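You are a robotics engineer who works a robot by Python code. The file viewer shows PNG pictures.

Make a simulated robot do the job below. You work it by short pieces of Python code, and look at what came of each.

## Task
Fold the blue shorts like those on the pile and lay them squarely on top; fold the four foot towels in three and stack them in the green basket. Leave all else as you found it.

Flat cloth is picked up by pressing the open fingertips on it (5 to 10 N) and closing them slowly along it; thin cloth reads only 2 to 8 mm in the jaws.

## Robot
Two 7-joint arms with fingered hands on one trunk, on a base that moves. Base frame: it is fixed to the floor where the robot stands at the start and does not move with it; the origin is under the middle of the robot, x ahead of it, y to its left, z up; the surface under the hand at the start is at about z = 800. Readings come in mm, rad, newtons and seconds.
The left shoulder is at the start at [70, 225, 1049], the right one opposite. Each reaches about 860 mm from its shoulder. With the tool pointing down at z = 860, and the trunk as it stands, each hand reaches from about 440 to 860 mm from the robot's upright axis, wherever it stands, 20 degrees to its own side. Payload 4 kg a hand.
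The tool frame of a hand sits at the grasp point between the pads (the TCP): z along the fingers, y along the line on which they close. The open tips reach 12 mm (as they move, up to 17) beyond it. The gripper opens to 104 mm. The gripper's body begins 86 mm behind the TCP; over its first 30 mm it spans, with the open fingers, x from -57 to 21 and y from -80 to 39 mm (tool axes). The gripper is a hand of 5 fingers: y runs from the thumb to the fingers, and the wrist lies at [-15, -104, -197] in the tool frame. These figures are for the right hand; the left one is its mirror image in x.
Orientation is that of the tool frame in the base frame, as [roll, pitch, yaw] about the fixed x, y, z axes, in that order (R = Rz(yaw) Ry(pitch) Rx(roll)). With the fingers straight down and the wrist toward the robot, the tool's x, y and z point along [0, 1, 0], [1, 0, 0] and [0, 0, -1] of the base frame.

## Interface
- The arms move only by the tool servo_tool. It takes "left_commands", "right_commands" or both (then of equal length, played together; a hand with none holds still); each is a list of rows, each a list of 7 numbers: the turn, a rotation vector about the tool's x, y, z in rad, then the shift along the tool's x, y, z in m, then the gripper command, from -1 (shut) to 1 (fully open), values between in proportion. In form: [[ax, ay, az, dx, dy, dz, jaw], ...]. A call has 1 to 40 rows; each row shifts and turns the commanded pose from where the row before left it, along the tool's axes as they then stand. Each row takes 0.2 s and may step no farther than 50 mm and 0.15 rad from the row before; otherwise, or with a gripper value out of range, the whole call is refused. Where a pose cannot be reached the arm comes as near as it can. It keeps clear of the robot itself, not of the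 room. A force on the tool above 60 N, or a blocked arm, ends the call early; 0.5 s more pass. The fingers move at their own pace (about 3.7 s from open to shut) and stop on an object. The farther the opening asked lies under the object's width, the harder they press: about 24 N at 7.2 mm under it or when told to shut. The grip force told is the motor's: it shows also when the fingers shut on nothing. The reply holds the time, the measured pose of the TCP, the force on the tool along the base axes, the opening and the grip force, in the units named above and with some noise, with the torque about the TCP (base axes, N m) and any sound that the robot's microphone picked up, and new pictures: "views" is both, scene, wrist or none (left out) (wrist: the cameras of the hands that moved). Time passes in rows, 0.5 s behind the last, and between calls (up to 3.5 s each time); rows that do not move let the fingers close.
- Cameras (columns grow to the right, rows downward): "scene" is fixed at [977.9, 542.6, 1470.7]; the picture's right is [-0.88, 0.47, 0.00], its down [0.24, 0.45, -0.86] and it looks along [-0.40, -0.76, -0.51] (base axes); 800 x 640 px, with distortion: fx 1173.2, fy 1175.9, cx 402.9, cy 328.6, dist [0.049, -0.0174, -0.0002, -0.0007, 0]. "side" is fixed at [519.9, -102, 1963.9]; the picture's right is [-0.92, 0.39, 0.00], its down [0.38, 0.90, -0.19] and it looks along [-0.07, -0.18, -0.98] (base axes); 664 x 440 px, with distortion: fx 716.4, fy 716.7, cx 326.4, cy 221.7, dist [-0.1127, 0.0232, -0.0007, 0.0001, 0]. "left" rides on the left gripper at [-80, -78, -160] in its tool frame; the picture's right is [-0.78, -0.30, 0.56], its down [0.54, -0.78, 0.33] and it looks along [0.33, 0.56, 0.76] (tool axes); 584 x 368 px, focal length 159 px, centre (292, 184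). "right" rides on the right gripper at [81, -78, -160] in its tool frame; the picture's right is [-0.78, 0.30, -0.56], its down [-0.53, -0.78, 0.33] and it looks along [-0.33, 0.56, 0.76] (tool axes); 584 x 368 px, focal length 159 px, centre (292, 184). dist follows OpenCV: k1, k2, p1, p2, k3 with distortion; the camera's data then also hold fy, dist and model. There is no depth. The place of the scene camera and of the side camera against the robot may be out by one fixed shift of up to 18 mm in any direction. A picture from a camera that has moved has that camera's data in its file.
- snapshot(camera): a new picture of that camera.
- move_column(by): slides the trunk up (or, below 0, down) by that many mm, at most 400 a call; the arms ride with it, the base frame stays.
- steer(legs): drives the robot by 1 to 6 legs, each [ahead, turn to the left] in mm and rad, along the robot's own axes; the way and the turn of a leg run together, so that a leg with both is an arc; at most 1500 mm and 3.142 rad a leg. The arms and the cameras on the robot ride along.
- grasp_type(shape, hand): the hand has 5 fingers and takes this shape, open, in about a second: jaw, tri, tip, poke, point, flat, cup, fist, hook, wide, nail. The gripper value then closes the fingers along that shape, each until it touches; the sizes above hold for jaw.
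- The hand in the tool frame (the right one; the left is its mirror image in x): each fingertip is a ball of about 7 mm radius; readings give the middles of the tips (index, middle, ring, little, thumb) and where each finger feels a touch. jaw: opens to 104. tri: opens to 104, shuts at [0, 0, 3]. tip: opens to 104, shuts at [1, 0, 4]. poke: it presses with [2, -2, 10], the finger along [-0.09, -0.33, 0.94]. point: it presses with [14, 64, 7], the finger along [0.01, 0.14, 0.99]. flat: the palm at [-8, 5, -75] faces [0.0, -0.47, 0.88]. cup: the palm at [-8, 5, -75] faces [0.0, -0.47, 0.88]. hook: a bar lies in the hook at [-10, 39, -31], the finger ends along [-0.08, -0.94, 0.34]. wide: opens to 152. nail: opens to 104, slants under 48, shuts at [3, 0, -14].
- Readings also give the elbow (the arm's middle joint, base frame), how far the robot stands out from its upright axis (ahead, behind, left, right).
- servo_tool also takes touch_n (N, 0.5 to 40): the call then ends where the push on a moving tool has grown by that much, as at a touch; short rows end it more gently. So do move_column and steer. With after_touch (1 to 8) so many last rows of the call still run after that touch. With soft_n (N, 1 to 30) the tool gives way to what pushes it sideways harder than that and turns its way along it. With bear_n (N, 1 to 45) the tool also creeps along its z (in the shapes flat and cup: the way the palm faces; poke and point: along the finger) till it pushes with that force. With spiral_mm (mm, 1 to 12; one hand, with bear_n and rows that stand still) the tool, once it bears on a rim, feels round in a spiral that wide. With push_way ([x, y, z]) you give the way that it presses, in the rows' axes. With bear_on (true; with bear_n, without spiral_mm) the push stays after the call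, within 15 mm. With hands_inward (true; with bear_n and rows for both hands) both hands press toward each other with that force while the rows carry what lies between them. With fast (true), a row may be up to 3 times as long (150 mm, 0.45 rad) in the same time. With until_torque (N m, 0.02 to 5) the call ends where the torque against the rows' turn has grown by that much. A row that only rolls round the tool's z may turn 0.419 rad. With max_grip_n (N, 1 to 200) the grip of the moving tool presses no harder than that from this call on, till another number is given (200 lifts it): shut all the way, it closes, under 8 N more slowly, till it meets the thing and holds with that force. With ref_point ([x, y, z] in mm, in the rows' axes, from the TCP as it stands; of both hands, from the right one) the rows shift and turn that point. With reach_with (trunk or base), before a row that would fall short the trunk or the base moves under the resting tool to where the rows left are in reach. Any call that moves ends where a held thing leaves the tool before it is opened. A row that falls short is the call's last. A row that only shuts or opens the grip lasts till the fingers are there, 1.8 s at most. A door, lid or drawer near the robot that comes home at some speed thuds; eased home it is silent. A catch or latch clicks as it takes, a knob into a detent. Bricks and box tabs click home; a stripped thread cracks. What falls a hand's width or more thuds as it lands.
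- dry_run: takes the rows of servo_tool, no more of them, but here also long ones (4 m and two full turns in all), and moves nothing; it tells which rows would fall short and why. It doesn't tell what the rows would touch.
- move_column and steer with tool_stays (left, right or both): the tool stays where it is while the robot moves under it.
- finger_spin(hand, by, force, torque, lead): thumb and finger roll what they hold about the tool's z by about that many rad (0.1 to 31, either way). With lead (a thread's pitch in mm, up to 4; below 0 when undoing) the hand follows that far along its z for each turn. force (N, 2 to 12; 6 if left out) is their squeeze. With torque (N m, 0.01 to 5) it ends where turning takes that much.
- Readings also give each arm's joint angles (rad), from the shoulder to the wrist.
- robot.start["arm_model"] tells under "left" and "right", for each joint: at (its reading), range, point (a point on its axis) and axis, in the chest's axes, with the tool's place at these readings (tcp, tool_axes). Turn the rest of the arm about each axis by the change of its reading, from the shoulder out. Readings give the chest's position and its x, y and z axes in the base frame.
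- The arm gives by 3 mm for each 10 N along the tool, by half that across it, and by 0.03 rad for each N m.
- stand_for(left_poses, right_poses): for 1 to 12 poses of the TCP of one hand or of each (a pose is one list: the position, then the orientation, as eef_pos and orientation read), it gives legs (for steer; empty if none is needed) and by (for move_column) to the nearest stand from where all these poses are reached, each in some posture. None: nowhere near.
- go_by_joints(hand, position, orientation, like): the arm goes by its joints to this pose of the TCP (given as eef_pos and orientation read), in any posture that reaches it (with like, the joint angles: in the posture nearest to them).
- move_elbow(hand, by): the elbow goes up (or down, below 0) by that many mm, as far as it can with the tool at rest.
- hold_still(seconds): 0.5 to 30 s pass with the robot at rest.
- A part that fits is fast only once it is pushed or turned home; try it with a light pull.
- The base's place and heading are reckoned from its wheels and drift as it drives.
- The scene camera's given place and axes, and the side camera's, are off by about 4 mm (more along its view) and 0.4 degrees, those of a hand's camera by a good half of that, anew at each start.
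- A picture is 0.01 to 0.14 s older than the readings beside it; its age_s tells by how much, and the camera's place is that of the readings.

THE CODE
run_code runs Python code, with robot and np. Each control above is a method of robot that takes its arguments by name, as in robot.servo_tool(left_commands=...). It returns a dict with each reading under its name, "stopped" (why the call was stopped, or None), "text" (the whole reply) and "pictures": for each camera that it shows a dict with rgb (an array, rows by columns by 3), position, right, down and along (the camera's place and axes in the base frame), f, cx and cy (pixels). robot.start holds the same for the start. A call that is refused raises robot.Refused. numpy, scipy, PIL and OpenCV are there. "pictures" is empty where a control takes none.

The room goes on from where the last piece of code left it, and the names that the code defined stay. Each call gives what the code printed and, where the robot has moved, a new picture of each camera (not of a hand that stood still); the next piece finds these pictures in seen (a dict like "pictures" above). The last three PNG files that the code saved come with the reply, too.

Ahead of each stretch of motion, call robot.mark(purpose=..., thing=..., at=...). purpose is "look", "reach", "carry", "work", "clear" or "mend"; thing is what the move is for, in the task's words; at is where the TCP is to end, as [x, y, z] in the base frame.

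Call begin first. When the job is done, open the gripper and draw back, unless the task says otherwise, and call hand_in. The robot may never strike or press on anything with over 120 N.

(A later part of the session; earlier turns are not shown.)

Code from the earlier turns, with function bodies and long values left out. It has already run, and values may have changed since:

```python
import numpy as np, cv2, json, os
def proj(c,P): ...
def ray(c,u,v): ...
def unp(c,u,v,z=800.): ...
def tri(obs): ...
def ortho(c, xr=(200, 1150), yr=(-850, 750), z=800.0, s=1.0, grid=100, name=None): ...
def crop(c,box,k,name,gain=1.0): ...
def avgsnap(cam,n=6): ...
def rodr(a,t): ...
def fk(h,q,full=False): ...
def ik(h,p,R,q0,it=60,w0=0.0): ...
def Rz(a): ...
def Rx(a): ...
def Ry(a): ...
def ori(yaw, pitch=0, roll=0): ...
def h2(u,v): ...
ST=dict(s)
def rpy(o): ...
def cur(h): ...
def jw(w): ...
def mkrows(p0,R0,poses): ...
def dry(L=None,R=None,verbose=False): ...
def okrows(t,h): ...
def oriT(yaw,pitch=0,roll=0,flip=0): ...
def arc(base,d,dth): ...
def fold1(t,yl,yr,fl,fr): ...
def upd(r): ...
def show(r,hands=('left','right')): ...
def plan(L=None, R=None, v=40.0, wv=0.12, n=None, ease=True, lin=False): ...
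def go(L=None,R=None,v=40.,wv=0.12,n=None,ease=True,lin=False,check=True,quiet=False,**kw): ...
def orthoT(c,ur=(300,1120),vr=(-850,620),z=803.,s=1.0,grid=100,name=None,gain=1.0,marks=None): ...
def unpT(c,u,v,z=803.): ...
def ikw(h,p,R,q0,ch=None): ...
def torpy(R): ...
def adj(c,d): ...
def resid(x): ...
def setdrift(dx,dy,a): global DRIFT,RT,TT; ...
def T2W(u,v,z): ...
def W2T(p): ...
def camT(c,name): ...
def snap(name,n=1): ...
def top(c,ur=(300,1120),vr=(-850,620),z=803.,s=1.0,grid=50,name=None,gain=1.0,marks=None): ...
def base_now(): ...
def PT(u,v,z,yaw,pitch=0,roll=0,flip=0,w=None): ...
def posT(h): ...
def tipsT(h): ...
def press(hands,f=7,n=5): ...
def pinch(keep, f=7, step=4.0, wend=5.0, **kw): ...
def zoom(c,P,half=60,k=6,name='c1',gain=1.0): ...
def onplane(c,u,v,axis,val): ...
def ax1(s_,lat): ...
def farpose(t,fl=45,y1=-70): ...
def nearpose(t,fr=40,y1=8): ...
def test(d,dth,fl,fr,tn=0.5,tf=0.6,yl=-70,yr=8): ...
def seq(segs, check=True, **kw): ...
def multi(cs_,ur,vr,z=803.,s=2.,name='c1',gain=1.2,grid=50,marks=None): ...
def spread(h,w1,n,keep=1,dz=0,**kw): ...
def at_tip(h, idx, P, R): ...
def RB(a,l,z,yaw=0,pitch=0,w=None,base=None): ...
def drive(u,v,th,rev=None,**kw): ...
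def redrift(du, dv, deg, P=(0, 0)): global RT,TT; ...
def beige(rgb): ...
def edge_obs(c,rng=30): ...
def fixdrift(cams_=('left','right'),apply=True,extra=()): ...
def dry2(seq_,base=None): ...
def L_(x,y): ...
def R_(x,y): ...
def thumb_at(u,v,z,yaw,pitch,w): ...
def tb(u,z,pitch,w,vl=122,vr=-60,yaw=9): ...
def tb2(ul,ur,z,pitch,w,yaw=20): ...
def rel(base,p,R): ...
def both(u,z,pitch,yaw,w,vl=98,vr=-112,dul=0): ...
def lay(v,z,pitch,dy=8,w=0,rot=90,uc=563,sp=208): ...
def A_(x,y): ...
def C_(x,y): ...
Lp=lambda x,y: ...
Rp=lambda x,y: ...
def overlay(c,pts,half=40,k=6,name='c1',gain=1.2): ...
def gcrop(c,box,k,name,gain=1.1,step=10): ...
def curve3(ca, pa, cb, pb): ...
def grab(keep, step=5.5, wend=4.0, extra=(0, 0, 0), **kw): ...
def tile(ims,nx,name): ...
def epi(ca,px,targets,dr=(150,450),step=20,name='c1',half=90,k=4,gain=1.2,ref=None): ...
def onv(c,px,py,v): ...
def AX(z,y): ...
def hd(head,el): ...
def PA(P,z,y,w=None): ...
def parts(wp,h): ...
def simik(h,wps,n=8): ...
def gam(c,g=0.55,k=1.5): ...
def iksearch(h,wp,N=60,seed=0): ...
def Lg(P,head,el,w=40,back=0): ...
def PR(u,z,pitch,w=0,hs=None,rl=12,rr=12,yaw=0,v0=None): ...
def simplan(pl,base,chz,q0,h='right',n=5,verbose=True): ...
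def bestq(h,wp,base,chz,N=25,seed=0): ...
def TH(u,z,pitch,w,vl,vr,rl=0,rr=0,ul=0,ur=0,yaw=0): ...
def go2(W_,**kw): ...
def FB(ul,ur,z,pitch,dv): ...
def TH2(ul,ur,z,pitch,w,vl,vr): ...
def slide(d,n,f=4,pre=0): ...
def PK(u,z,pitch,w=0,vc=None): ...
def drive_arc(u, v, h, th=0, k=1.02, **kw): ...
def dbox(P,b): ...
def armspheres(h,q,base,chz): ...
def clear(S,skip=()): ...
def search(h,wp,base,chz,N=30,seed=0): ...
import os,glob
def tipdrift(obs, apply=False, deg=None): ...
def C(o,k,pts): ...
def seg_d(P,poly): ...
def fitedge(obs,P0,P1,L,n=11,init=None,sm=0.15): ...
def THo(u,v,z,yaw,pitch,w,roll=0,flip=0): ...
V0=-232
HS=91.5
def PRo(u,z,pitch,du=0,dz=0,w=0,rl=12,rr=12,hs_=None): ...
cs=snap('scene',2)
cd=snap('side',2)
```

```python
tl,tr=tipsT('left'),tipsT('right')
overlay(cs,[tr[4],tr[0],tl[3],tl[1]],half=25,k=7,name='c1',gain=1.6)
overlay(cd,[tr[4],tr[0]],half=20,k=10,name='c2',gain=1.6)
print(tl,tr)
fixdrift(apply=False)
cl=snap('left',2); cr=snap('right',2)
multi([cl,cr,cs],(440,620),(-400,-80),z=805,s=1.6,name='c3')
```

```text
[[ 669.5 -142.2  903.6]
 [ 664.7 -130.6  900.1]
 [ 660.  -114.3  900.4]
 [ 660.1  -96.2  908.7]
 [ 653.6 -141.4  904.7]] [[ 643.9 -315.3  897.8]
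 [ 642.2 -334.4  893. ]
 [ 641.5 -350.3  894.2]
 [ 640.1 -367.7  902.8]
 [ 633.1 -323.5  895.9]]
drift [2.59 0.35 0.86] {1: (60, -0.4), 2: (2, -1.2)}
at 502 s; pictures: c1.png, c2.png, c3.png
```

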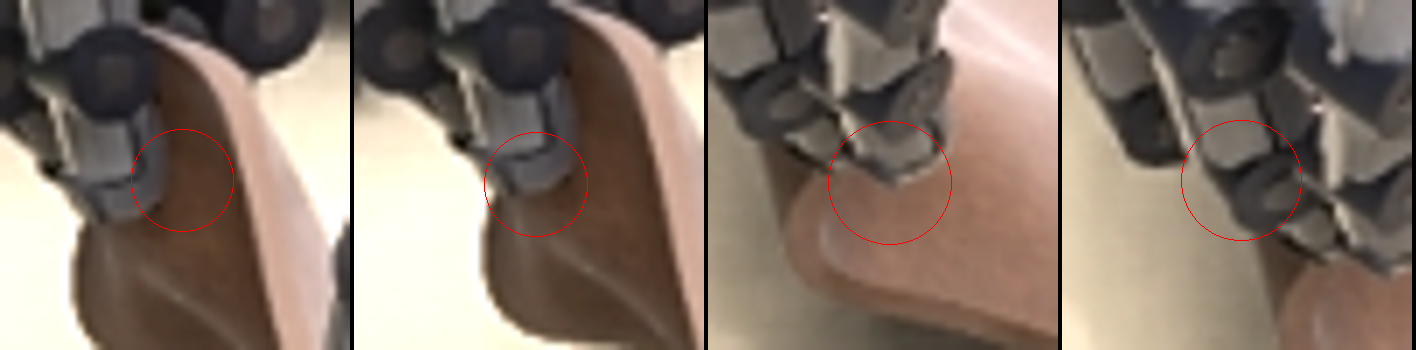

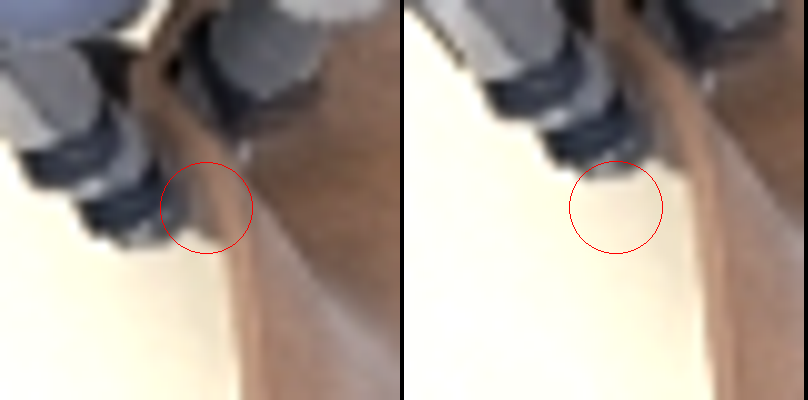

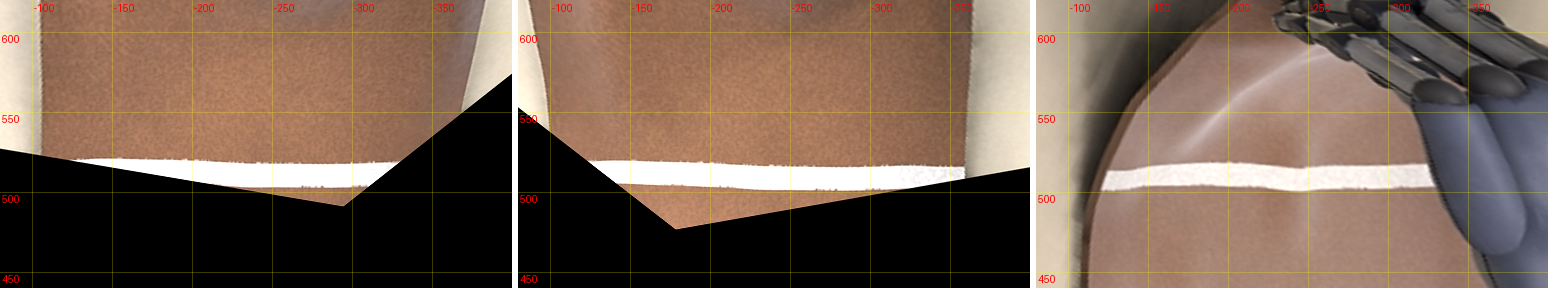

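```python
redrift(0,6,0); V0=-238
robot.mark(purpose='work',thing='brown foot towel, first fold',at=T2W(497,V0-HS,824).round().tolist())
r=go2([PRo(652,900,12,15,5)],n=3)
r=go2([PRo(620,902,20,9,11),PRo(575,894,30,0,14),PRo(532,866,40,-9,10),PRo(497,824,47,-14,1)],v=22)
cs=snap('scene',2); cd=snap('side',2); cl=snap('left',2); cr=snap('right',2)
multi([cd,cl,cr],(300,640),(-400,-80),z=808,s=1.6,name='c3')
```

```text
rows 3, wall 5s; err {'left': [37.5, 17.0, -1.9], 'right': [38.7, 16.3, 0.0]}
t=503.4 stopped=None
 left: T[665.7, -145.9, 903.1] F=[-1.4, -1.8, 2.6] w=4.0 g=23.7 elbowT=[223.0, -60.0, 1141.0]
 right: T[651.8, -329.6, 900.0] F=[-0.4, -0.3, -0.4] w=0.0 g=23.8 elbowT=[220.0, -489.0, 1108.0]
  left joints allow a turn about the tool's z of: [0.0, -0.175]
  right joints allow a turn about the tool's z of: [0.524, -0.175]
rows 12, wall 11s; err {'left': [39.6, 15.9, 0.8], 'right': [38.5, 16.2, 0.6]}
t=506.4 stopped=None
 left: T[483.8, -147.0, 825.8] F=[-1.6, -1.5, 2.6] w=4.0 g=24.0 elbowT=[75.0, 130.0, 970.0]
 right: T[496.7, -329.7, 824.6] F=[-1.4, -0.2, 0.0] w=0.0 g=24.3 elbowT=[54.0, -582.0, 939.0]
  left joints allow a turn about the tool's z of: [2.094, -2.443]
  right joints allow a turn about the tool's z of: [1.396, -2.094]
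at 506 s; pictures: scene, right, left, side, c3.png
```

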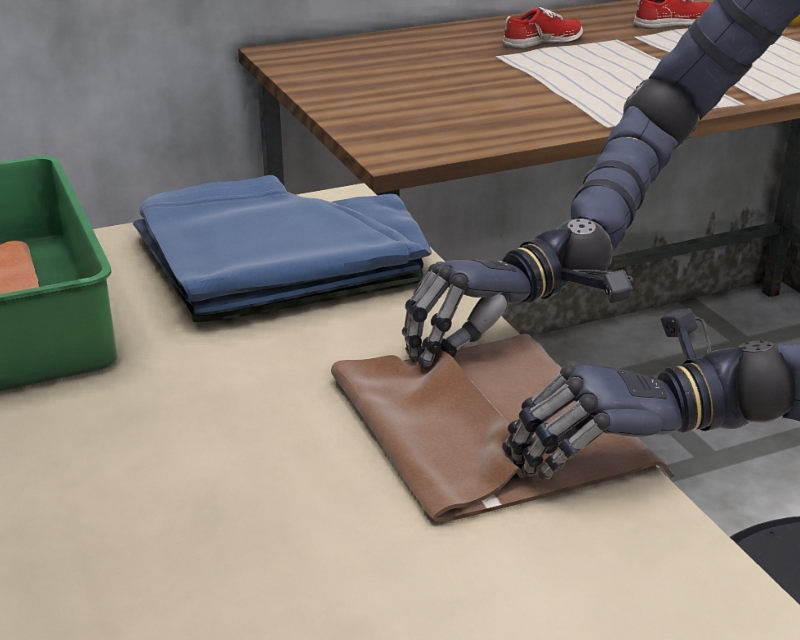

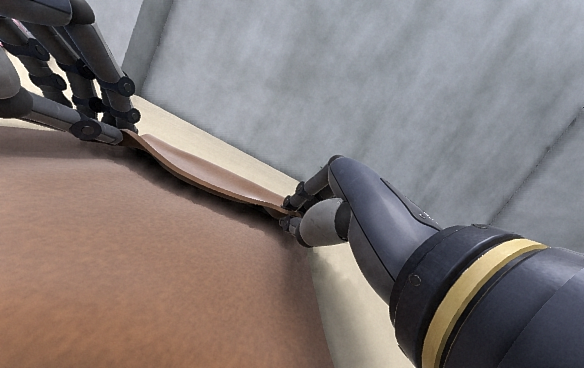

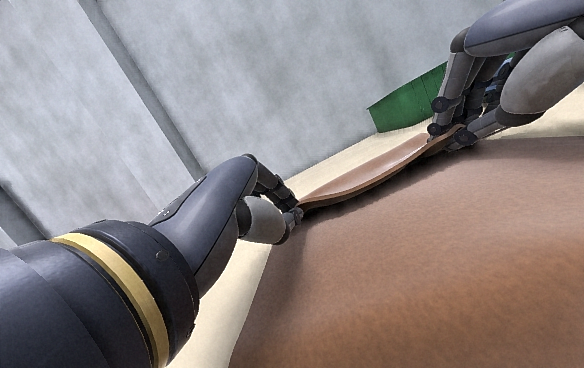

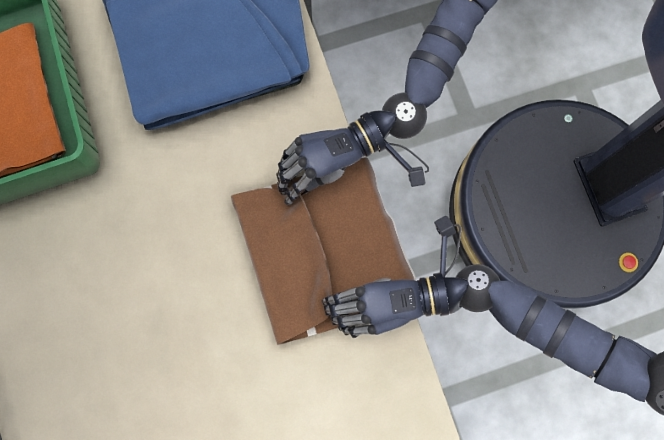

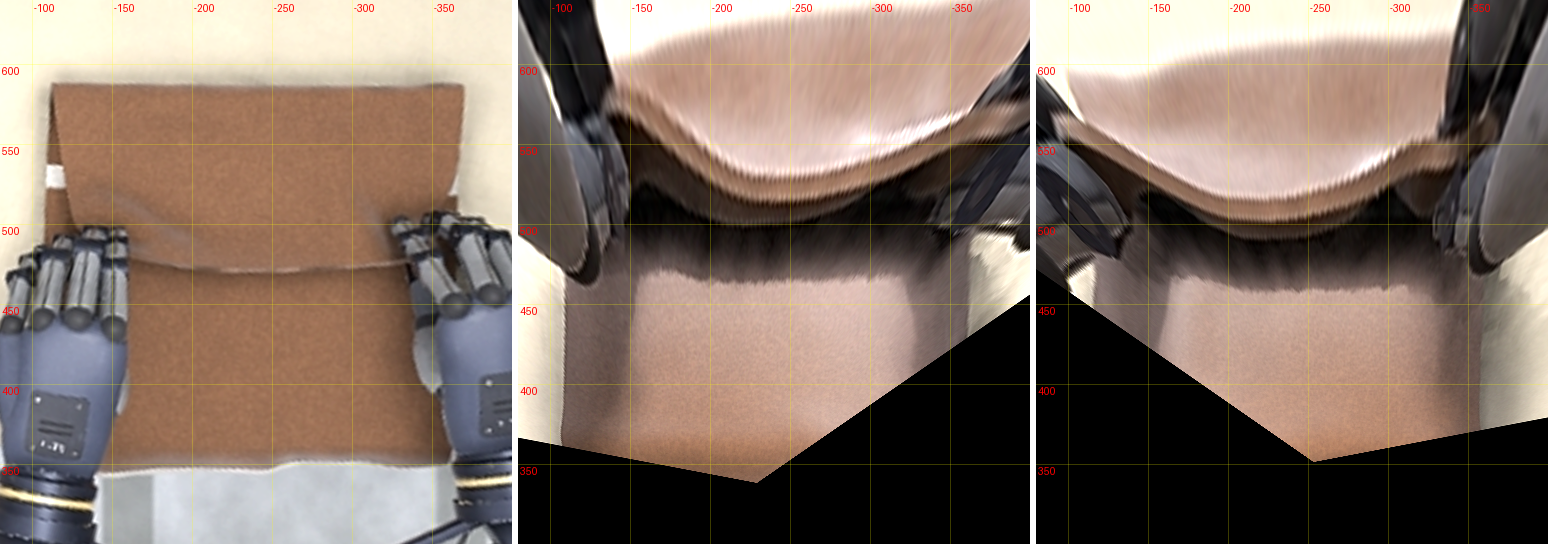

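```python
print(tipsT('left')[4],tipsT('right')[4])
robot.mark(purpose='reach',thing='brown foot towel, near end',at=T2W(352,-342,795).round().tolist())
a=PRo(497,823,47,-15,1); a=(PT(482,V0+HS+9,824,0,47,-12,w=0),a[1])
r=seq([(*a,2),(*TH(491,815,47,20,-139,-329,12,12,ul=-13),5),(*TH(452,816.5,50,30,-136,-332,10,10,ul=-8),3),(*TH(380,822,62,42,-132,-338,5,5),3),(*TH(320,805,78,48,-129,-342),3),(*TH(318,770,85,50,-129,-342),2)])
cs=snap('scene',2); cd=snap('side',2); cl=snap('left',2); cr=snap('right',2)
top(cd,(290,640),(-410,-60),z=808,s=2.4,name='c3',gain=1.2)
```

```text
[ 482.1 -147.7  826.2] [ 493.3 -330.5  817.1]
wall 11s
t=510.7 stopped=None
 left: T[318.8, -129.3, 801.2] F=[-2.7, 0.2, 2.2] w=49.2 g=0.0 elbowT=[-7.0, 91.0, 913.0]
 right: T[317.7, -342.2, 802.1] F=[-2.4, -0.4, -1.5] w=48.8 g=0.1 elbowT=[-37.0, -558.0, 899.0]
  left joints allow a turn about the tool's z of: [1.745, -0.873]
  right joints allow a turn about the tool's z of: [0.873, -1.571]
at 511 s; pictures: scene, right, left, side, c3.png
```

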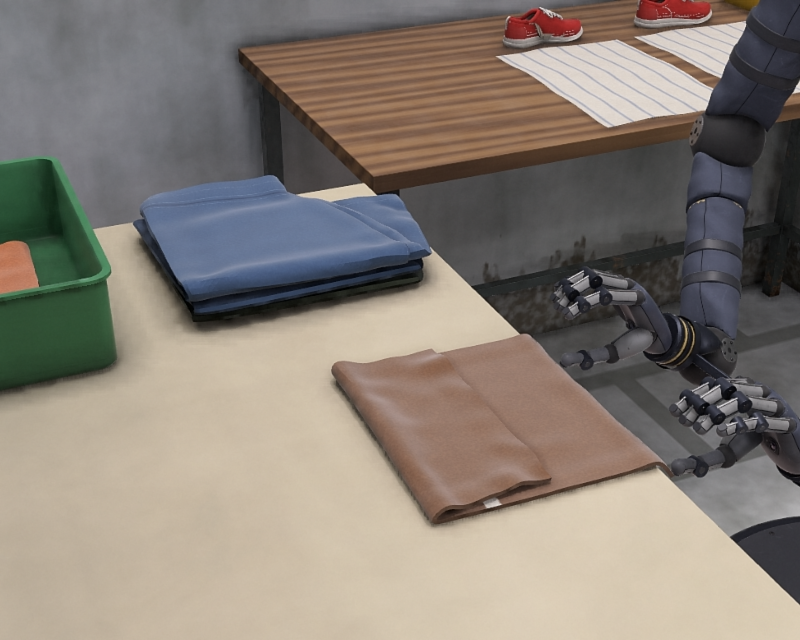

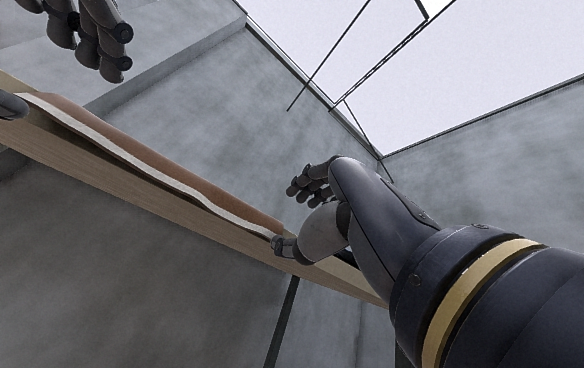

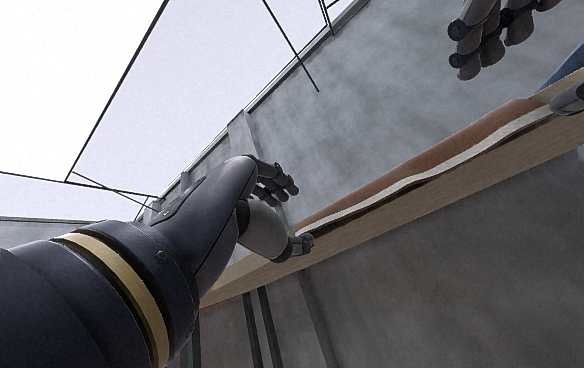

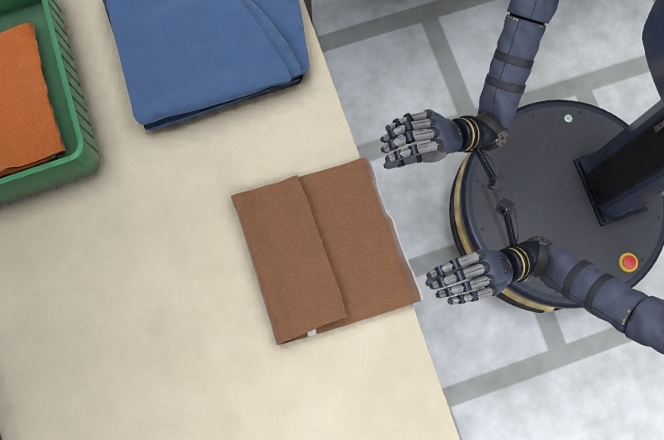

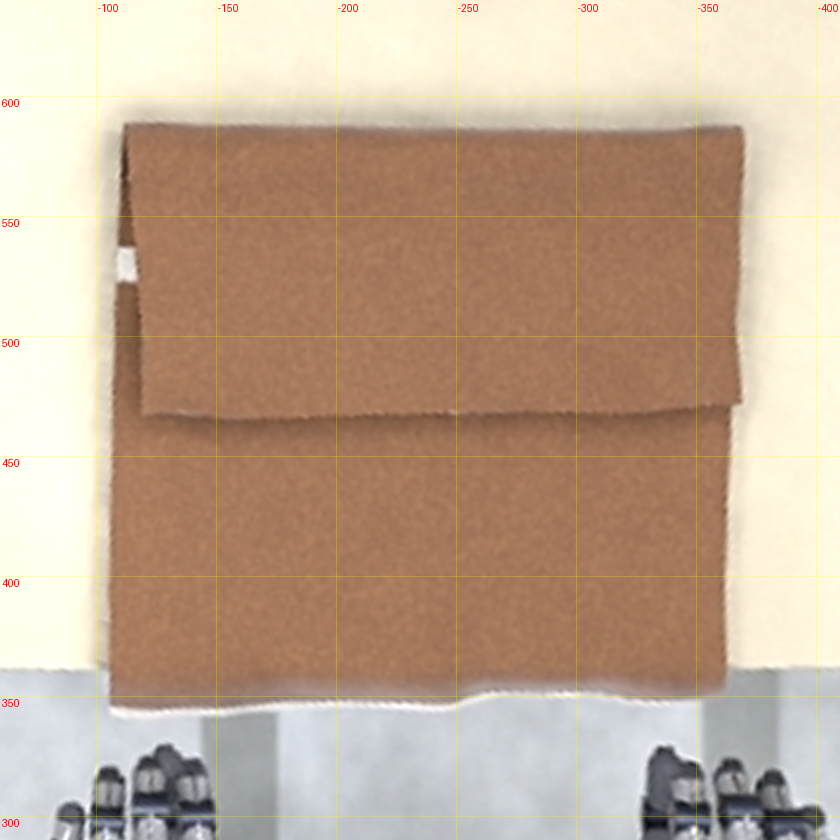

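```python
gcrop(cr,(0,70,120,150),8,'c1',1.5); gcrop(cl,(470,70,584,150),8,'c2',1.5)
a=gcrop(cl,(280,200,360,260),8,'tmpa',1.5); b=gcrop(cr,(220,200,300,260),8,'tmpb',1.5); os.remove('/tmp/tmpa.png'); os.remove('/tmp/tmpb.png'); tile([a,b],2,'c3')
```

```text
at 511 s; pictures: c1.png, c2.png, c3.png
```

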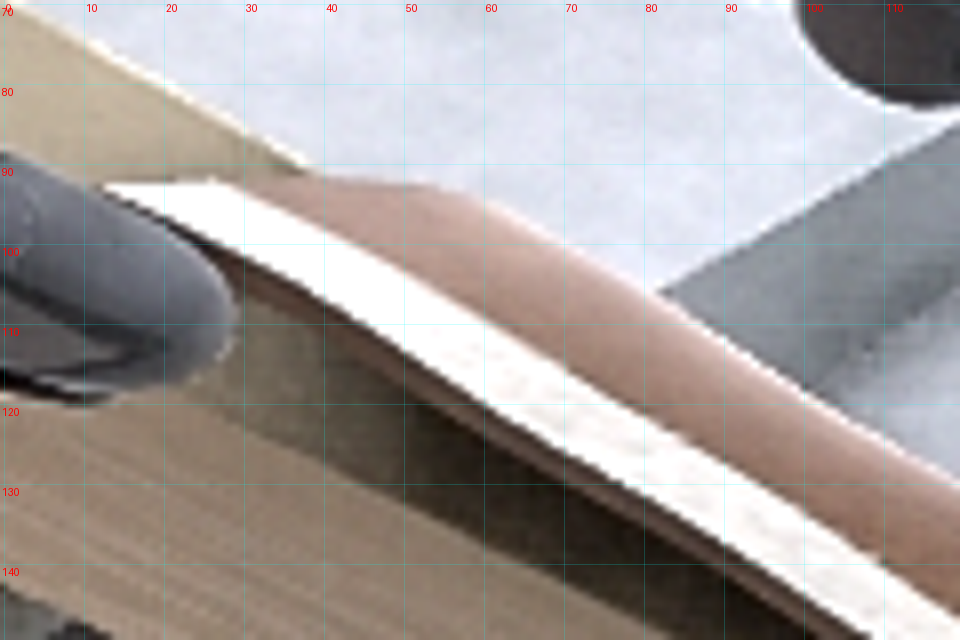

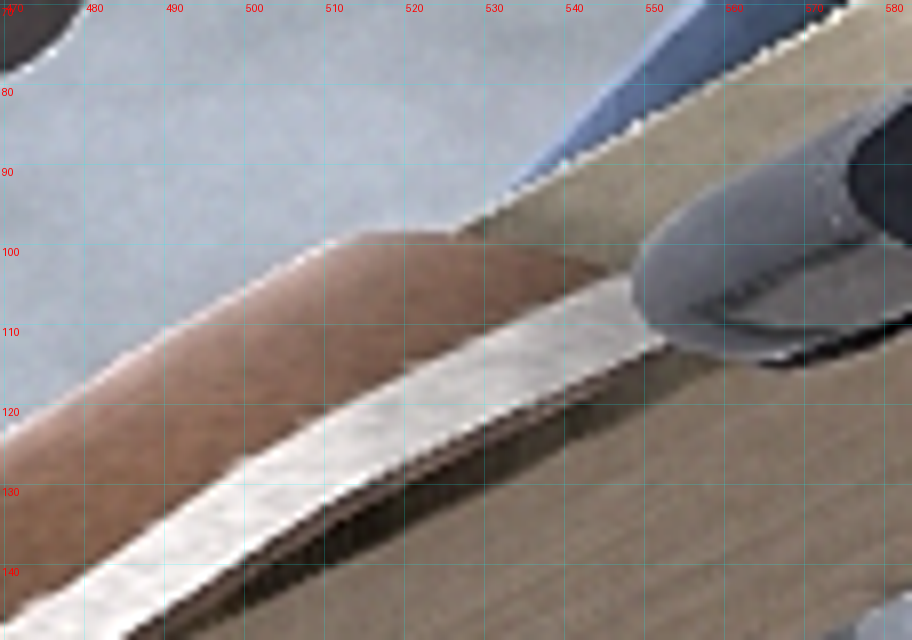

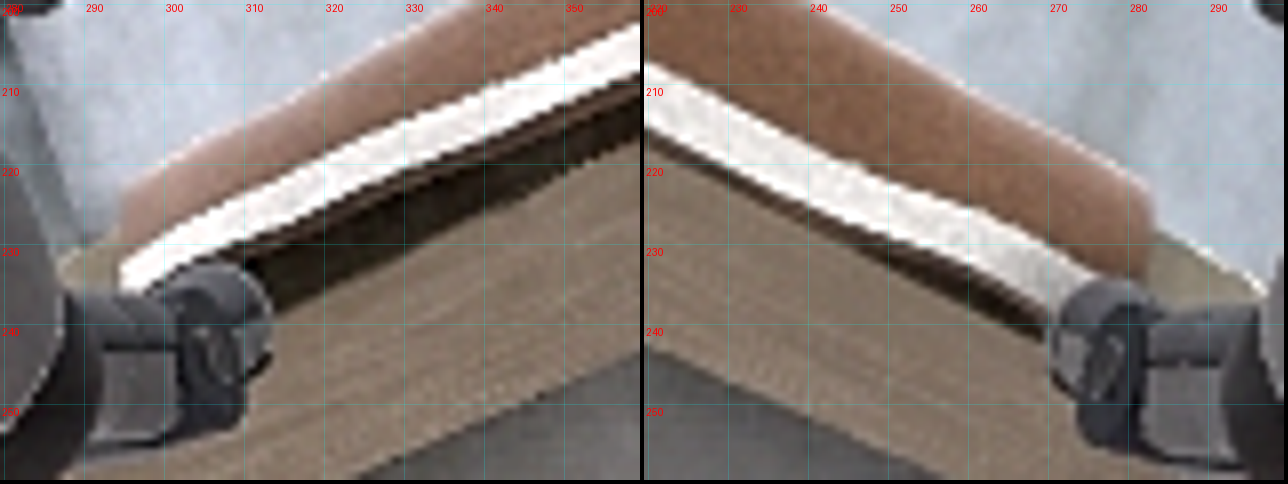

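```python
print(tri([(cr,12,92.5),(cl,294.5,236.5)]))
def onu(c,px,py,u):
    d=ray(c,px,py); p=np.array(c['position']); return (p+d*(u-p[0])/d[0]).round(1)
for u in (340,345,350):
    print(u,[onu(cr,*p,u).tolist() for p in ((12,92.5),(30,101),(250,229),(268,240))],[onu(cl,*p,u).tolist() for p in ((310,229.5),(530,121.5),(550,112.5))])
# table edge as seen
print([onu(cr,*p,361.5).tolist() for p in ((20,81),(290,232.5))],[onu(cl,*p,361.5).tolist() for p in ((550,85),(288,231))])
print(tipsT('left'),tipsT('right'))
```

```text
(array([ 337.577754  , -109.24026699,  779.85088015]), [array([ 1.3, -1.2]), array([0.5, 0.8])])
340 [[340.0, -107.5, 779.2], [340.0, -117.0, 779.9], [340.0, -317.3, 769.5], [340.0, -343.4, 767.6]] [[340.0, -131.7, 780.3], [340.0, -340.9, 774.4], [340.0, -352.1, 773.5]]
345 [[345.0, -103.3, 780.3], [345.0, -113.0, 781.0], [345.0, -318.7, 770.3], [345.0, -345.4, 768.4]] [[345.0, -129.6, 781.4], [345.0, -344.4, 775.4], [345.0, -355.9, 774.5]]
350 [[350.0, -99.0, 781.4], [350.0, -109.0, 782.1], [350.0, -320.1, 771.1], [350.0, -347.5, 769.2]] [[350.0, -127.5, 782.6], [350.0, -347.9, 776.4], [350.0, -359.7, 775.5]]
[[361.5, -84.0, 795.5], [361.5, -379.7, 794.0]] [[361.5, -386.1, 798.4], [361.5, -88.5, 798.5]]
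[[ 325.9 -135.1  832. ]
 [ 324.9 -118.2  832.8]
 [ 321.7 -101.4  832.7]
 [ 309.5  -86.2  836. ]
 [ 319.  -128.4  769.8]] [[ 324.1 -337.5  833.4]
 [ 324.  -353.   833.5]
 [ 320.2 -370.4  834. ]
 [ 308.9 -385.1  837.4]
 [ 317.4 -341.9  768.7]]
at 511 s; pictures: none, as the robot has not moved
```

```python
def TH3(ul,zl,ur,zr,pitch,w,vl,vr,rl=0,rr=0):
    return (TH(ul,zl,pitch,w,vl,vr,rl,rr)[0],TH(ur,zr,pitch,w,vl,vr,rl,rr)[1])
r=seq([(*TH3(328,768,328,763.5,85,50,-128,-342),2),(*TH3(351,768,351,763.5,85,50,-128,-342),3)])
r=grab({'left':0,'right':0},extra={'left':(-1,0,2),'right':(-1,0,6)})
cs=snap('scene',2); cd=snap('side',2); cl=snap('left',2); cr=snap('right',2)
a=zoom(cl,posT('left'),45,8,'tmpa',1.5); b=zoom(cr,posT('right'),45,8,'tmpb',1.5); os.remove('/tmp/tmpa.png'); os.remove('/tmp/tmpb.png'); tile([a,b],2,'c1')
top(cd,(290,640),(-410,-60),z=808,s=2.4,name='c3',gain=1.2)
```

```text
wall 3s
t=512.1 stopped=None
 left: T[350.4, -127.6, 800.5] F=[-6.5, 1.4, 2.2] w=49.2 g=0.0 elbowT=[8.0, 81.0, 914.0]
 right: T[350.5, -342.2, 795.9] F=[-2.3, -1.0, -0.9] w=48.8 g=0.0 elbowT=[-16.0, -544.0, 900.0]
  left joints allow a turn about the tool's z of: [1.745, -0.873]
  right joints allow a turn about the tool's z of: [0.873, -1.571]
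t=517.6 stopped=None
 left: T[349.4, -127.0, 804.1] F=[-5.3, 2.7, 5.6] w=0.0 g=24.5 elbowT=[8.0, 84.0, 915.0]
 right: T[349.9, -342.1, 801.6] F=[-5.1, 0.7, -1.3] w=0.0 g=23.7 elbowT=[-17.0, -548.0, 900.0]
  left_mean force: [-5.4, 2.56, 5.65]
  right_mean force: [-4.18, -0.39, -1.15]
  left joints allow a turn about the tool's z of: [1.745, -0.873]
  right joints allow a turn about the tool's z of: [0.873, -1.571]
wall 23
at 518 s; pictures: scene, right, left, side, c1.png, c3.png
```

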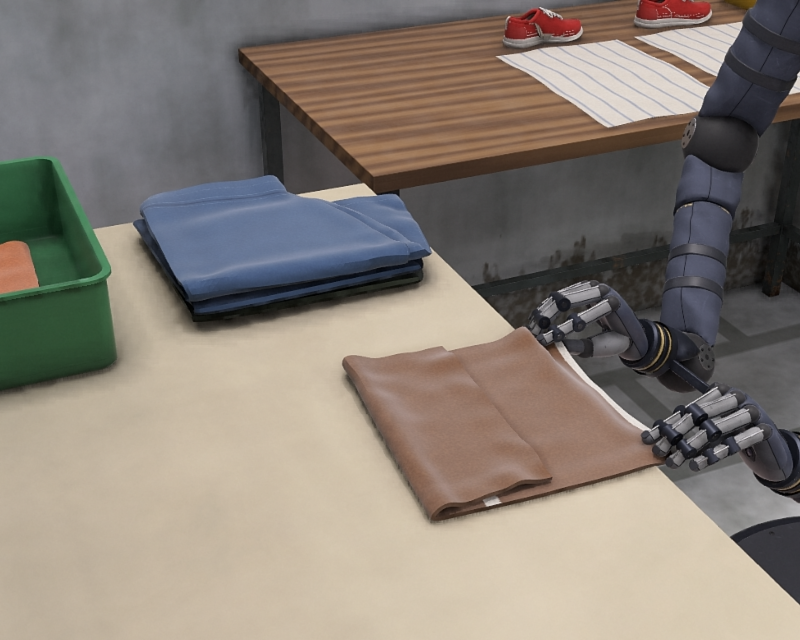

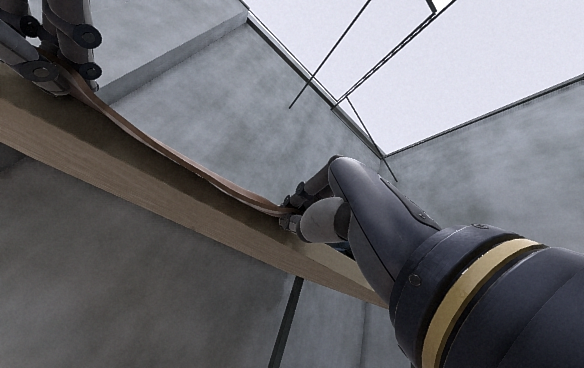

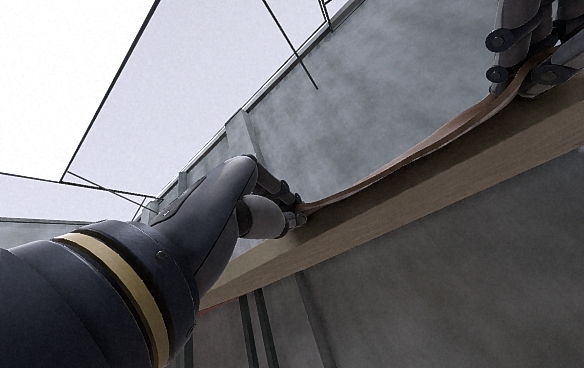

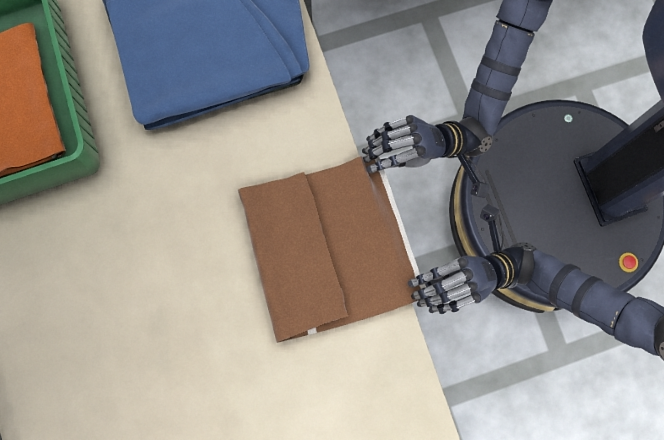

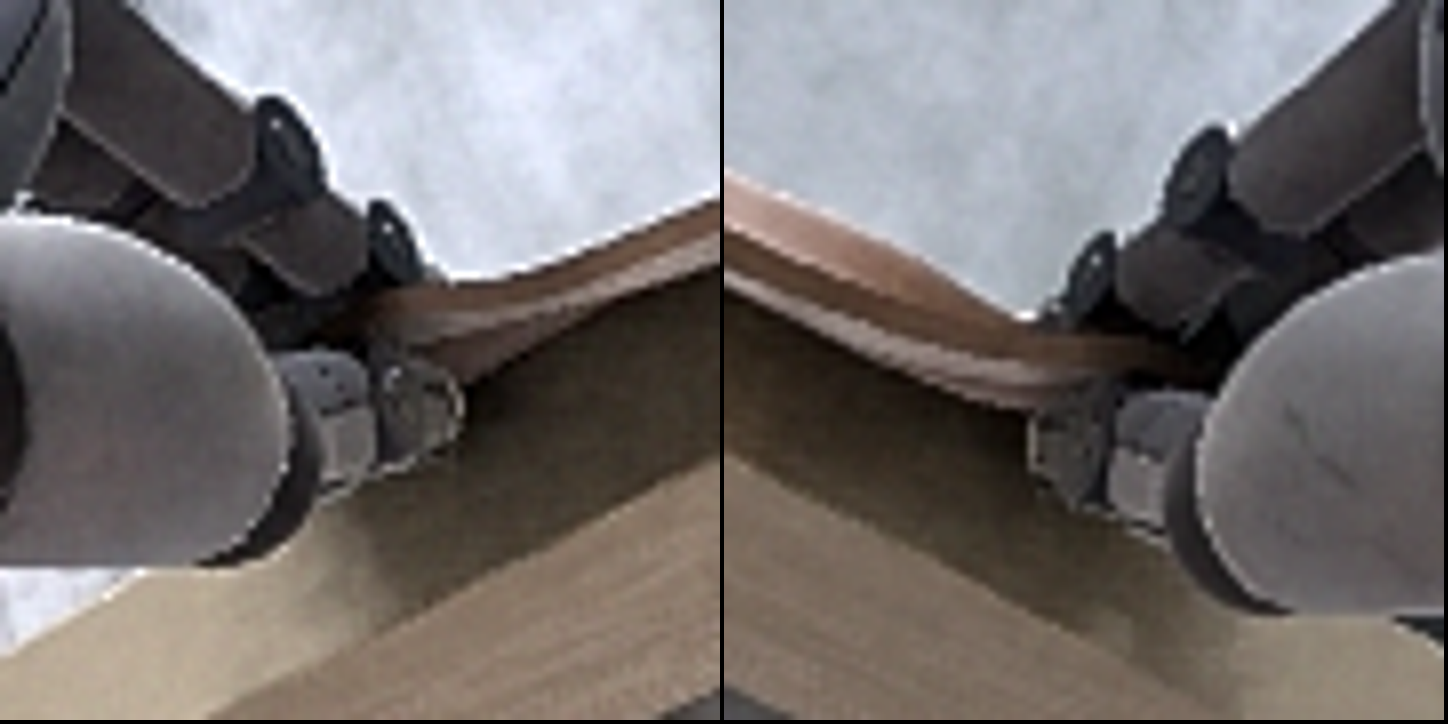

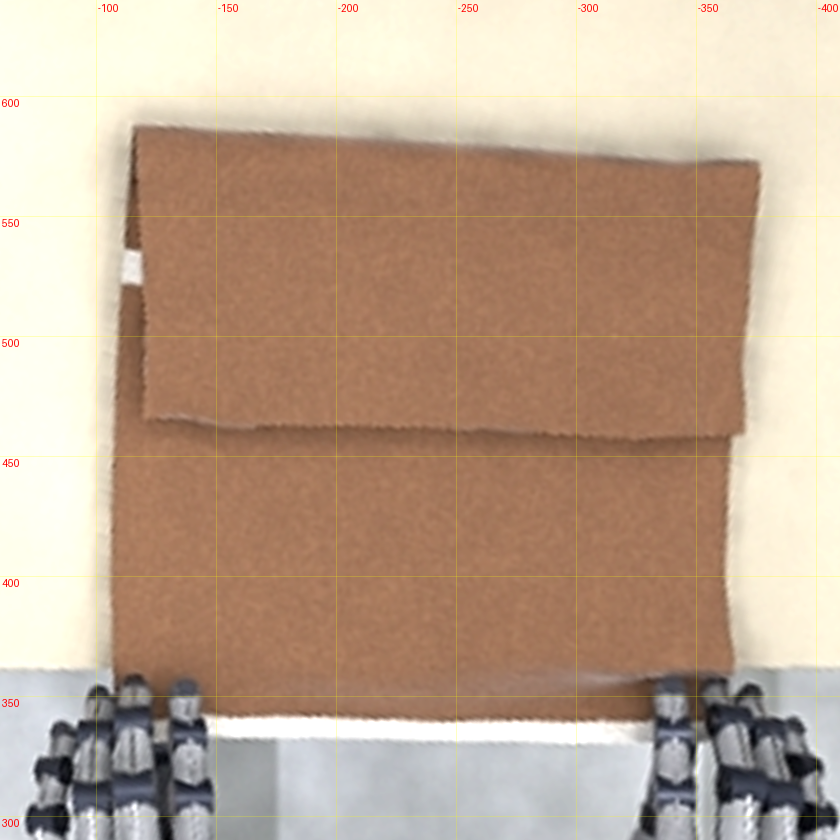

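```python
robot.mark(purpose='work',thing='brown foot towel, second fold',at=T2W(541,-352,830).round().tolist())
W_=[]
for (u,z,p),k in zip([(357,843,68),(400,890,45),(457,903,20),(517,878,-3),(543,850,-15),(551,830,-19)],[0.1,0.3,0.55,0.85,0.97,1]):
    W_.append((PT(u+7*k,-127-8*k,z,-3*k,p,-10*min(1,2*k),w=0),PT(u-9*k,-342-9*k,z,-3*k,p,10*min(1,2*k),w=0)))
r=go2(W_,v=22,wv=0.11)
cs=snap('scene',2); cd=snap('side',2); cl=snap('left',2); cr=snap('right',2)
multi([cd,cl,cr],(400,640),(-400,-80),z=815,s=1.6,name='c3')
```

```text
NOT RUN: left hand would fall short: row 20 (row 20: the arm is stretched; short by 6.0 mm and 0.017 rad; the last pose is in reach with the trunk moved by -50.0 mm; with reach_with the robot looks for a place from which the rows are in reach)
Traceback (most recent call last):
  File "code193", line 5, in <module>
    r=go2(W_,v=22,wv=0.11)
  File "code136", line 6, in go2
    def go2(W_,**kw): return go(L=[a for a,b in W_],R=[b for a,b in W_],**kw)
                             ~~^^^^^^^^^^^^^^^^^^^^^^^^^^^^^^^^^^^^^^^^^^^^^^
  File "code10", line 53, in go
    if 'fall short' in t: print('NOT RUN:',t[:900]); raise RuntimeError('dry run fails')
                                                     ^^^^^^^^^^^^^^^^^^^^^^^^^^^^^^^^^^^
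RuntimeError: dry run fails
at 518 s; pictures: scene, side
```

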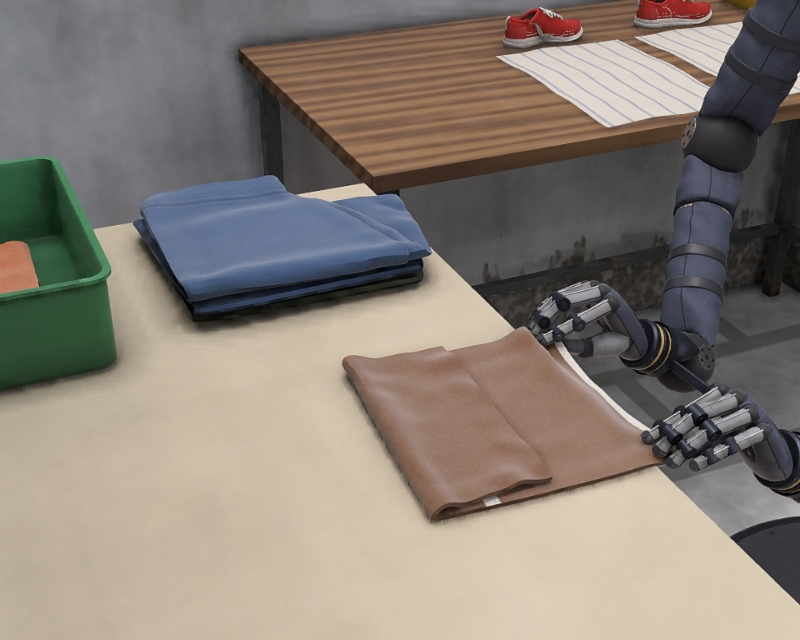

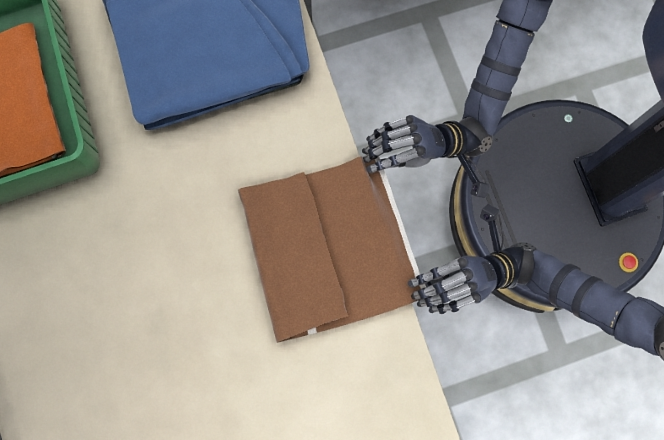

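```python
W_=[]
for (u,z,p),k in zip([(357,843,68),(400,890,45),(457,903,20),(517,878,-2),(543,850,-12),(551,830,-16)],[0.1,0.3,0.55,0.85,0.97,1]):
    W_.append((PT(u+7*k,-127-8*k,z,-3*k,p+1.5*k,-10*min(1,2*k),w=0),PT(u-9*k,-342-9*k,z,-3*k,p-1*k,10*min(1,2*k),w=0)))
r=go2(W_,v=22,wv=0.11)
cs=snap('scene',2); cd=snap('side',2); cl=snap('left',2); cr=snap('right',2)
multi([cd,cl,cr],(400,640),(-400,-80),z=815,s=1.6,name='c3')
```

```text
rows 19, wall 24s; err {'left': [39.0, 16.1, -2.0], 'right': [39.0, 15.5, -0.9]}
t=522.5 stopped=None
 left: T[558.2, -135.3, 828.0] F=[-2.7, -2.8, 1.6] w=0.0 g=24.1 elbowT=[214.0, -2.0, 1098.0]
 right: T[542.2, -352.0, 829.1] F=[0.5, 1.5, 0.9] w=0.0 g=24.6 elbowT=[200.0, -493.0, 1060.0]
  left joints allow a turn about the tool's z of: [0.175, -0.349]
  right joints allow a turn about the tool's z of: [0.524, -0.524]
at 523 s; pictures: scene, right, left, side, c3.png
```

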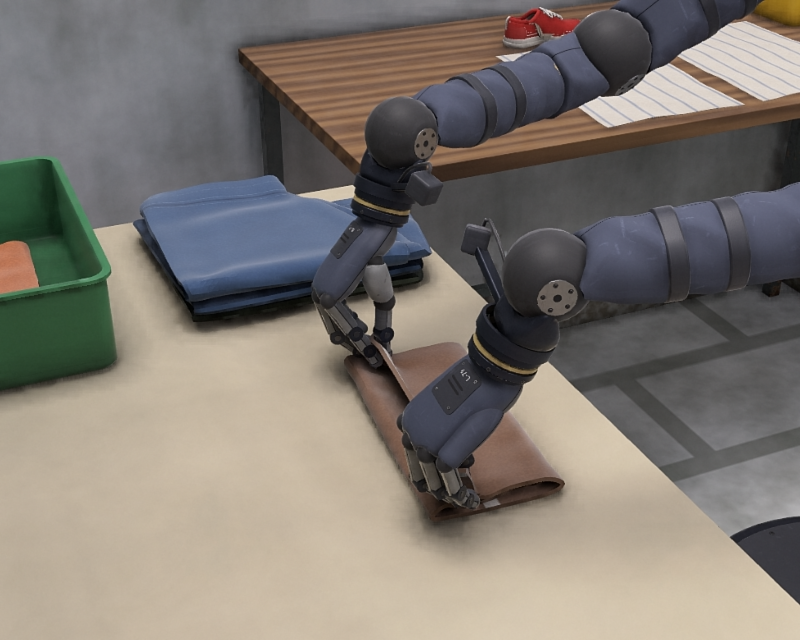

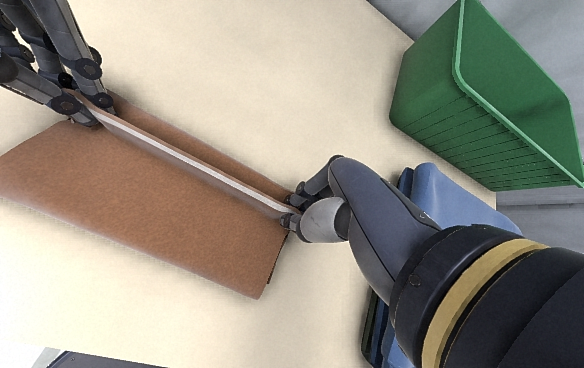

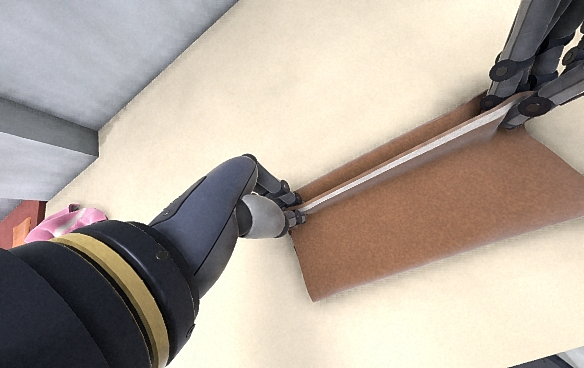

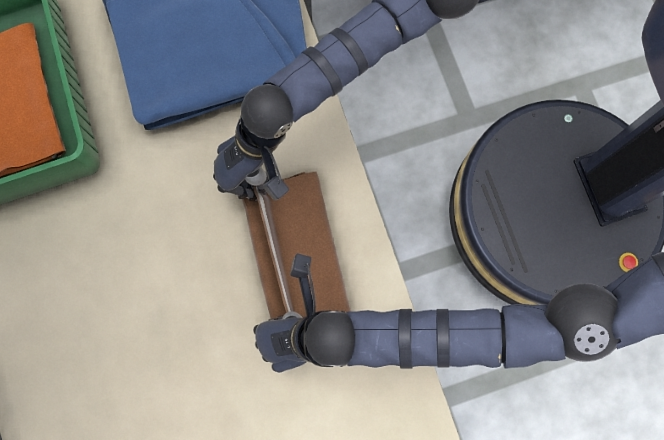

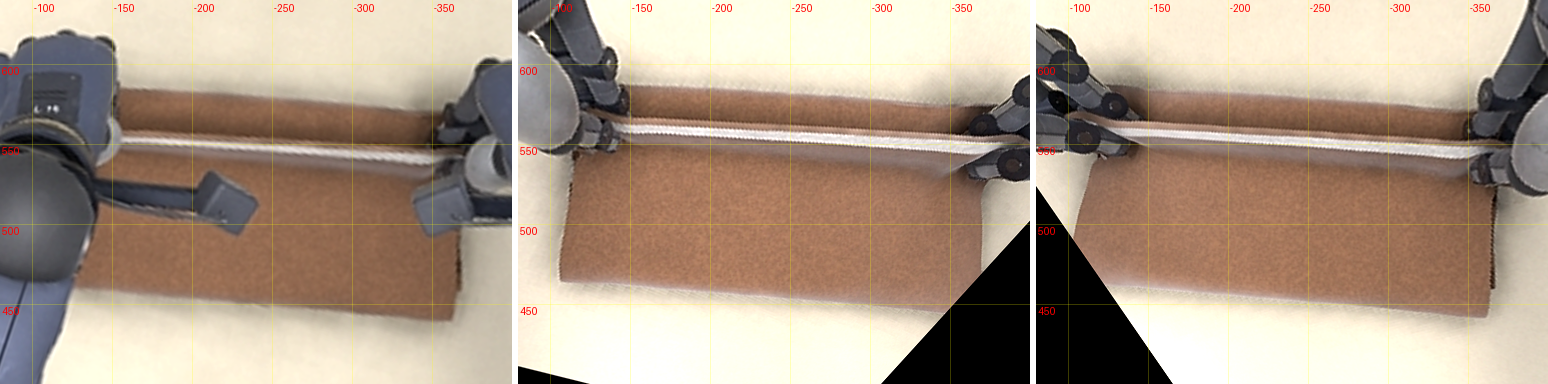

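```python
tl,tr=tipsT('left')[4],tipsT('right')[4]; print(tl,tr)
def both(pitch,w,dz=0,roll=8,du=0):
    return (THo(tl[0]+du,tl[1],tl[2]+dz,-3,pitch,w,-roll),THo(tr[0]+du,tr[1],tr[2]+dz,-3,pitch,w,roll))
r=seq([(*both(-8,20,0),4),(*both(3,52,-1,4),7)])
print(tipsT('left'),tipsT('right'))
cs=snap('scene',2); cd=snap('side',2); cl=snap('left',2); cr=snap('right',2)
multi([cd,cl,cr],(400,640),(-400,-80),z=815,s=1.6,name='c3')
```

```text
[ 552.3 -136.1  825.4] [ 536.9 -352.7  828.1]
wall 14s
t=525.7 stopped=None
 left: T[584.8, -136.7, 827.8] F=[-3.6, 1.1, -0.3] w=51.6 g=0.1 elbowT=[201.0, 35.0, 1078.0]
 right: T[570.0, -354.8, 830.8] F=[-0.9, -0.2, -1.0] w=52.0 g=0.1 elbowT=[179.0, -519.0, 1031.0]
  left joints allow a turn about the tool's z of: [0.349, -0.698]
  right joints allow a turn about the tool's z of: [0.873, -1.047]
[[ 618.2 -144.8  825.2]
 [ 616.8 -127.7  825. ]
 [ 621.5 -110.7  827.2]
 [ 621.7  -95.   838.1]
 [ 551.3 -135.2  823.5]] [[ 603.6 -350.5  828.9]
 [ 603.2 -367.3  827.4]
 [ 602.7 -384.5  830.7]
 [ 602.  -400.4  841.5]
 [ 535.5 -353.1  826.4]]
at 526 s; pictures: scene, right, left, side, c3.png
```

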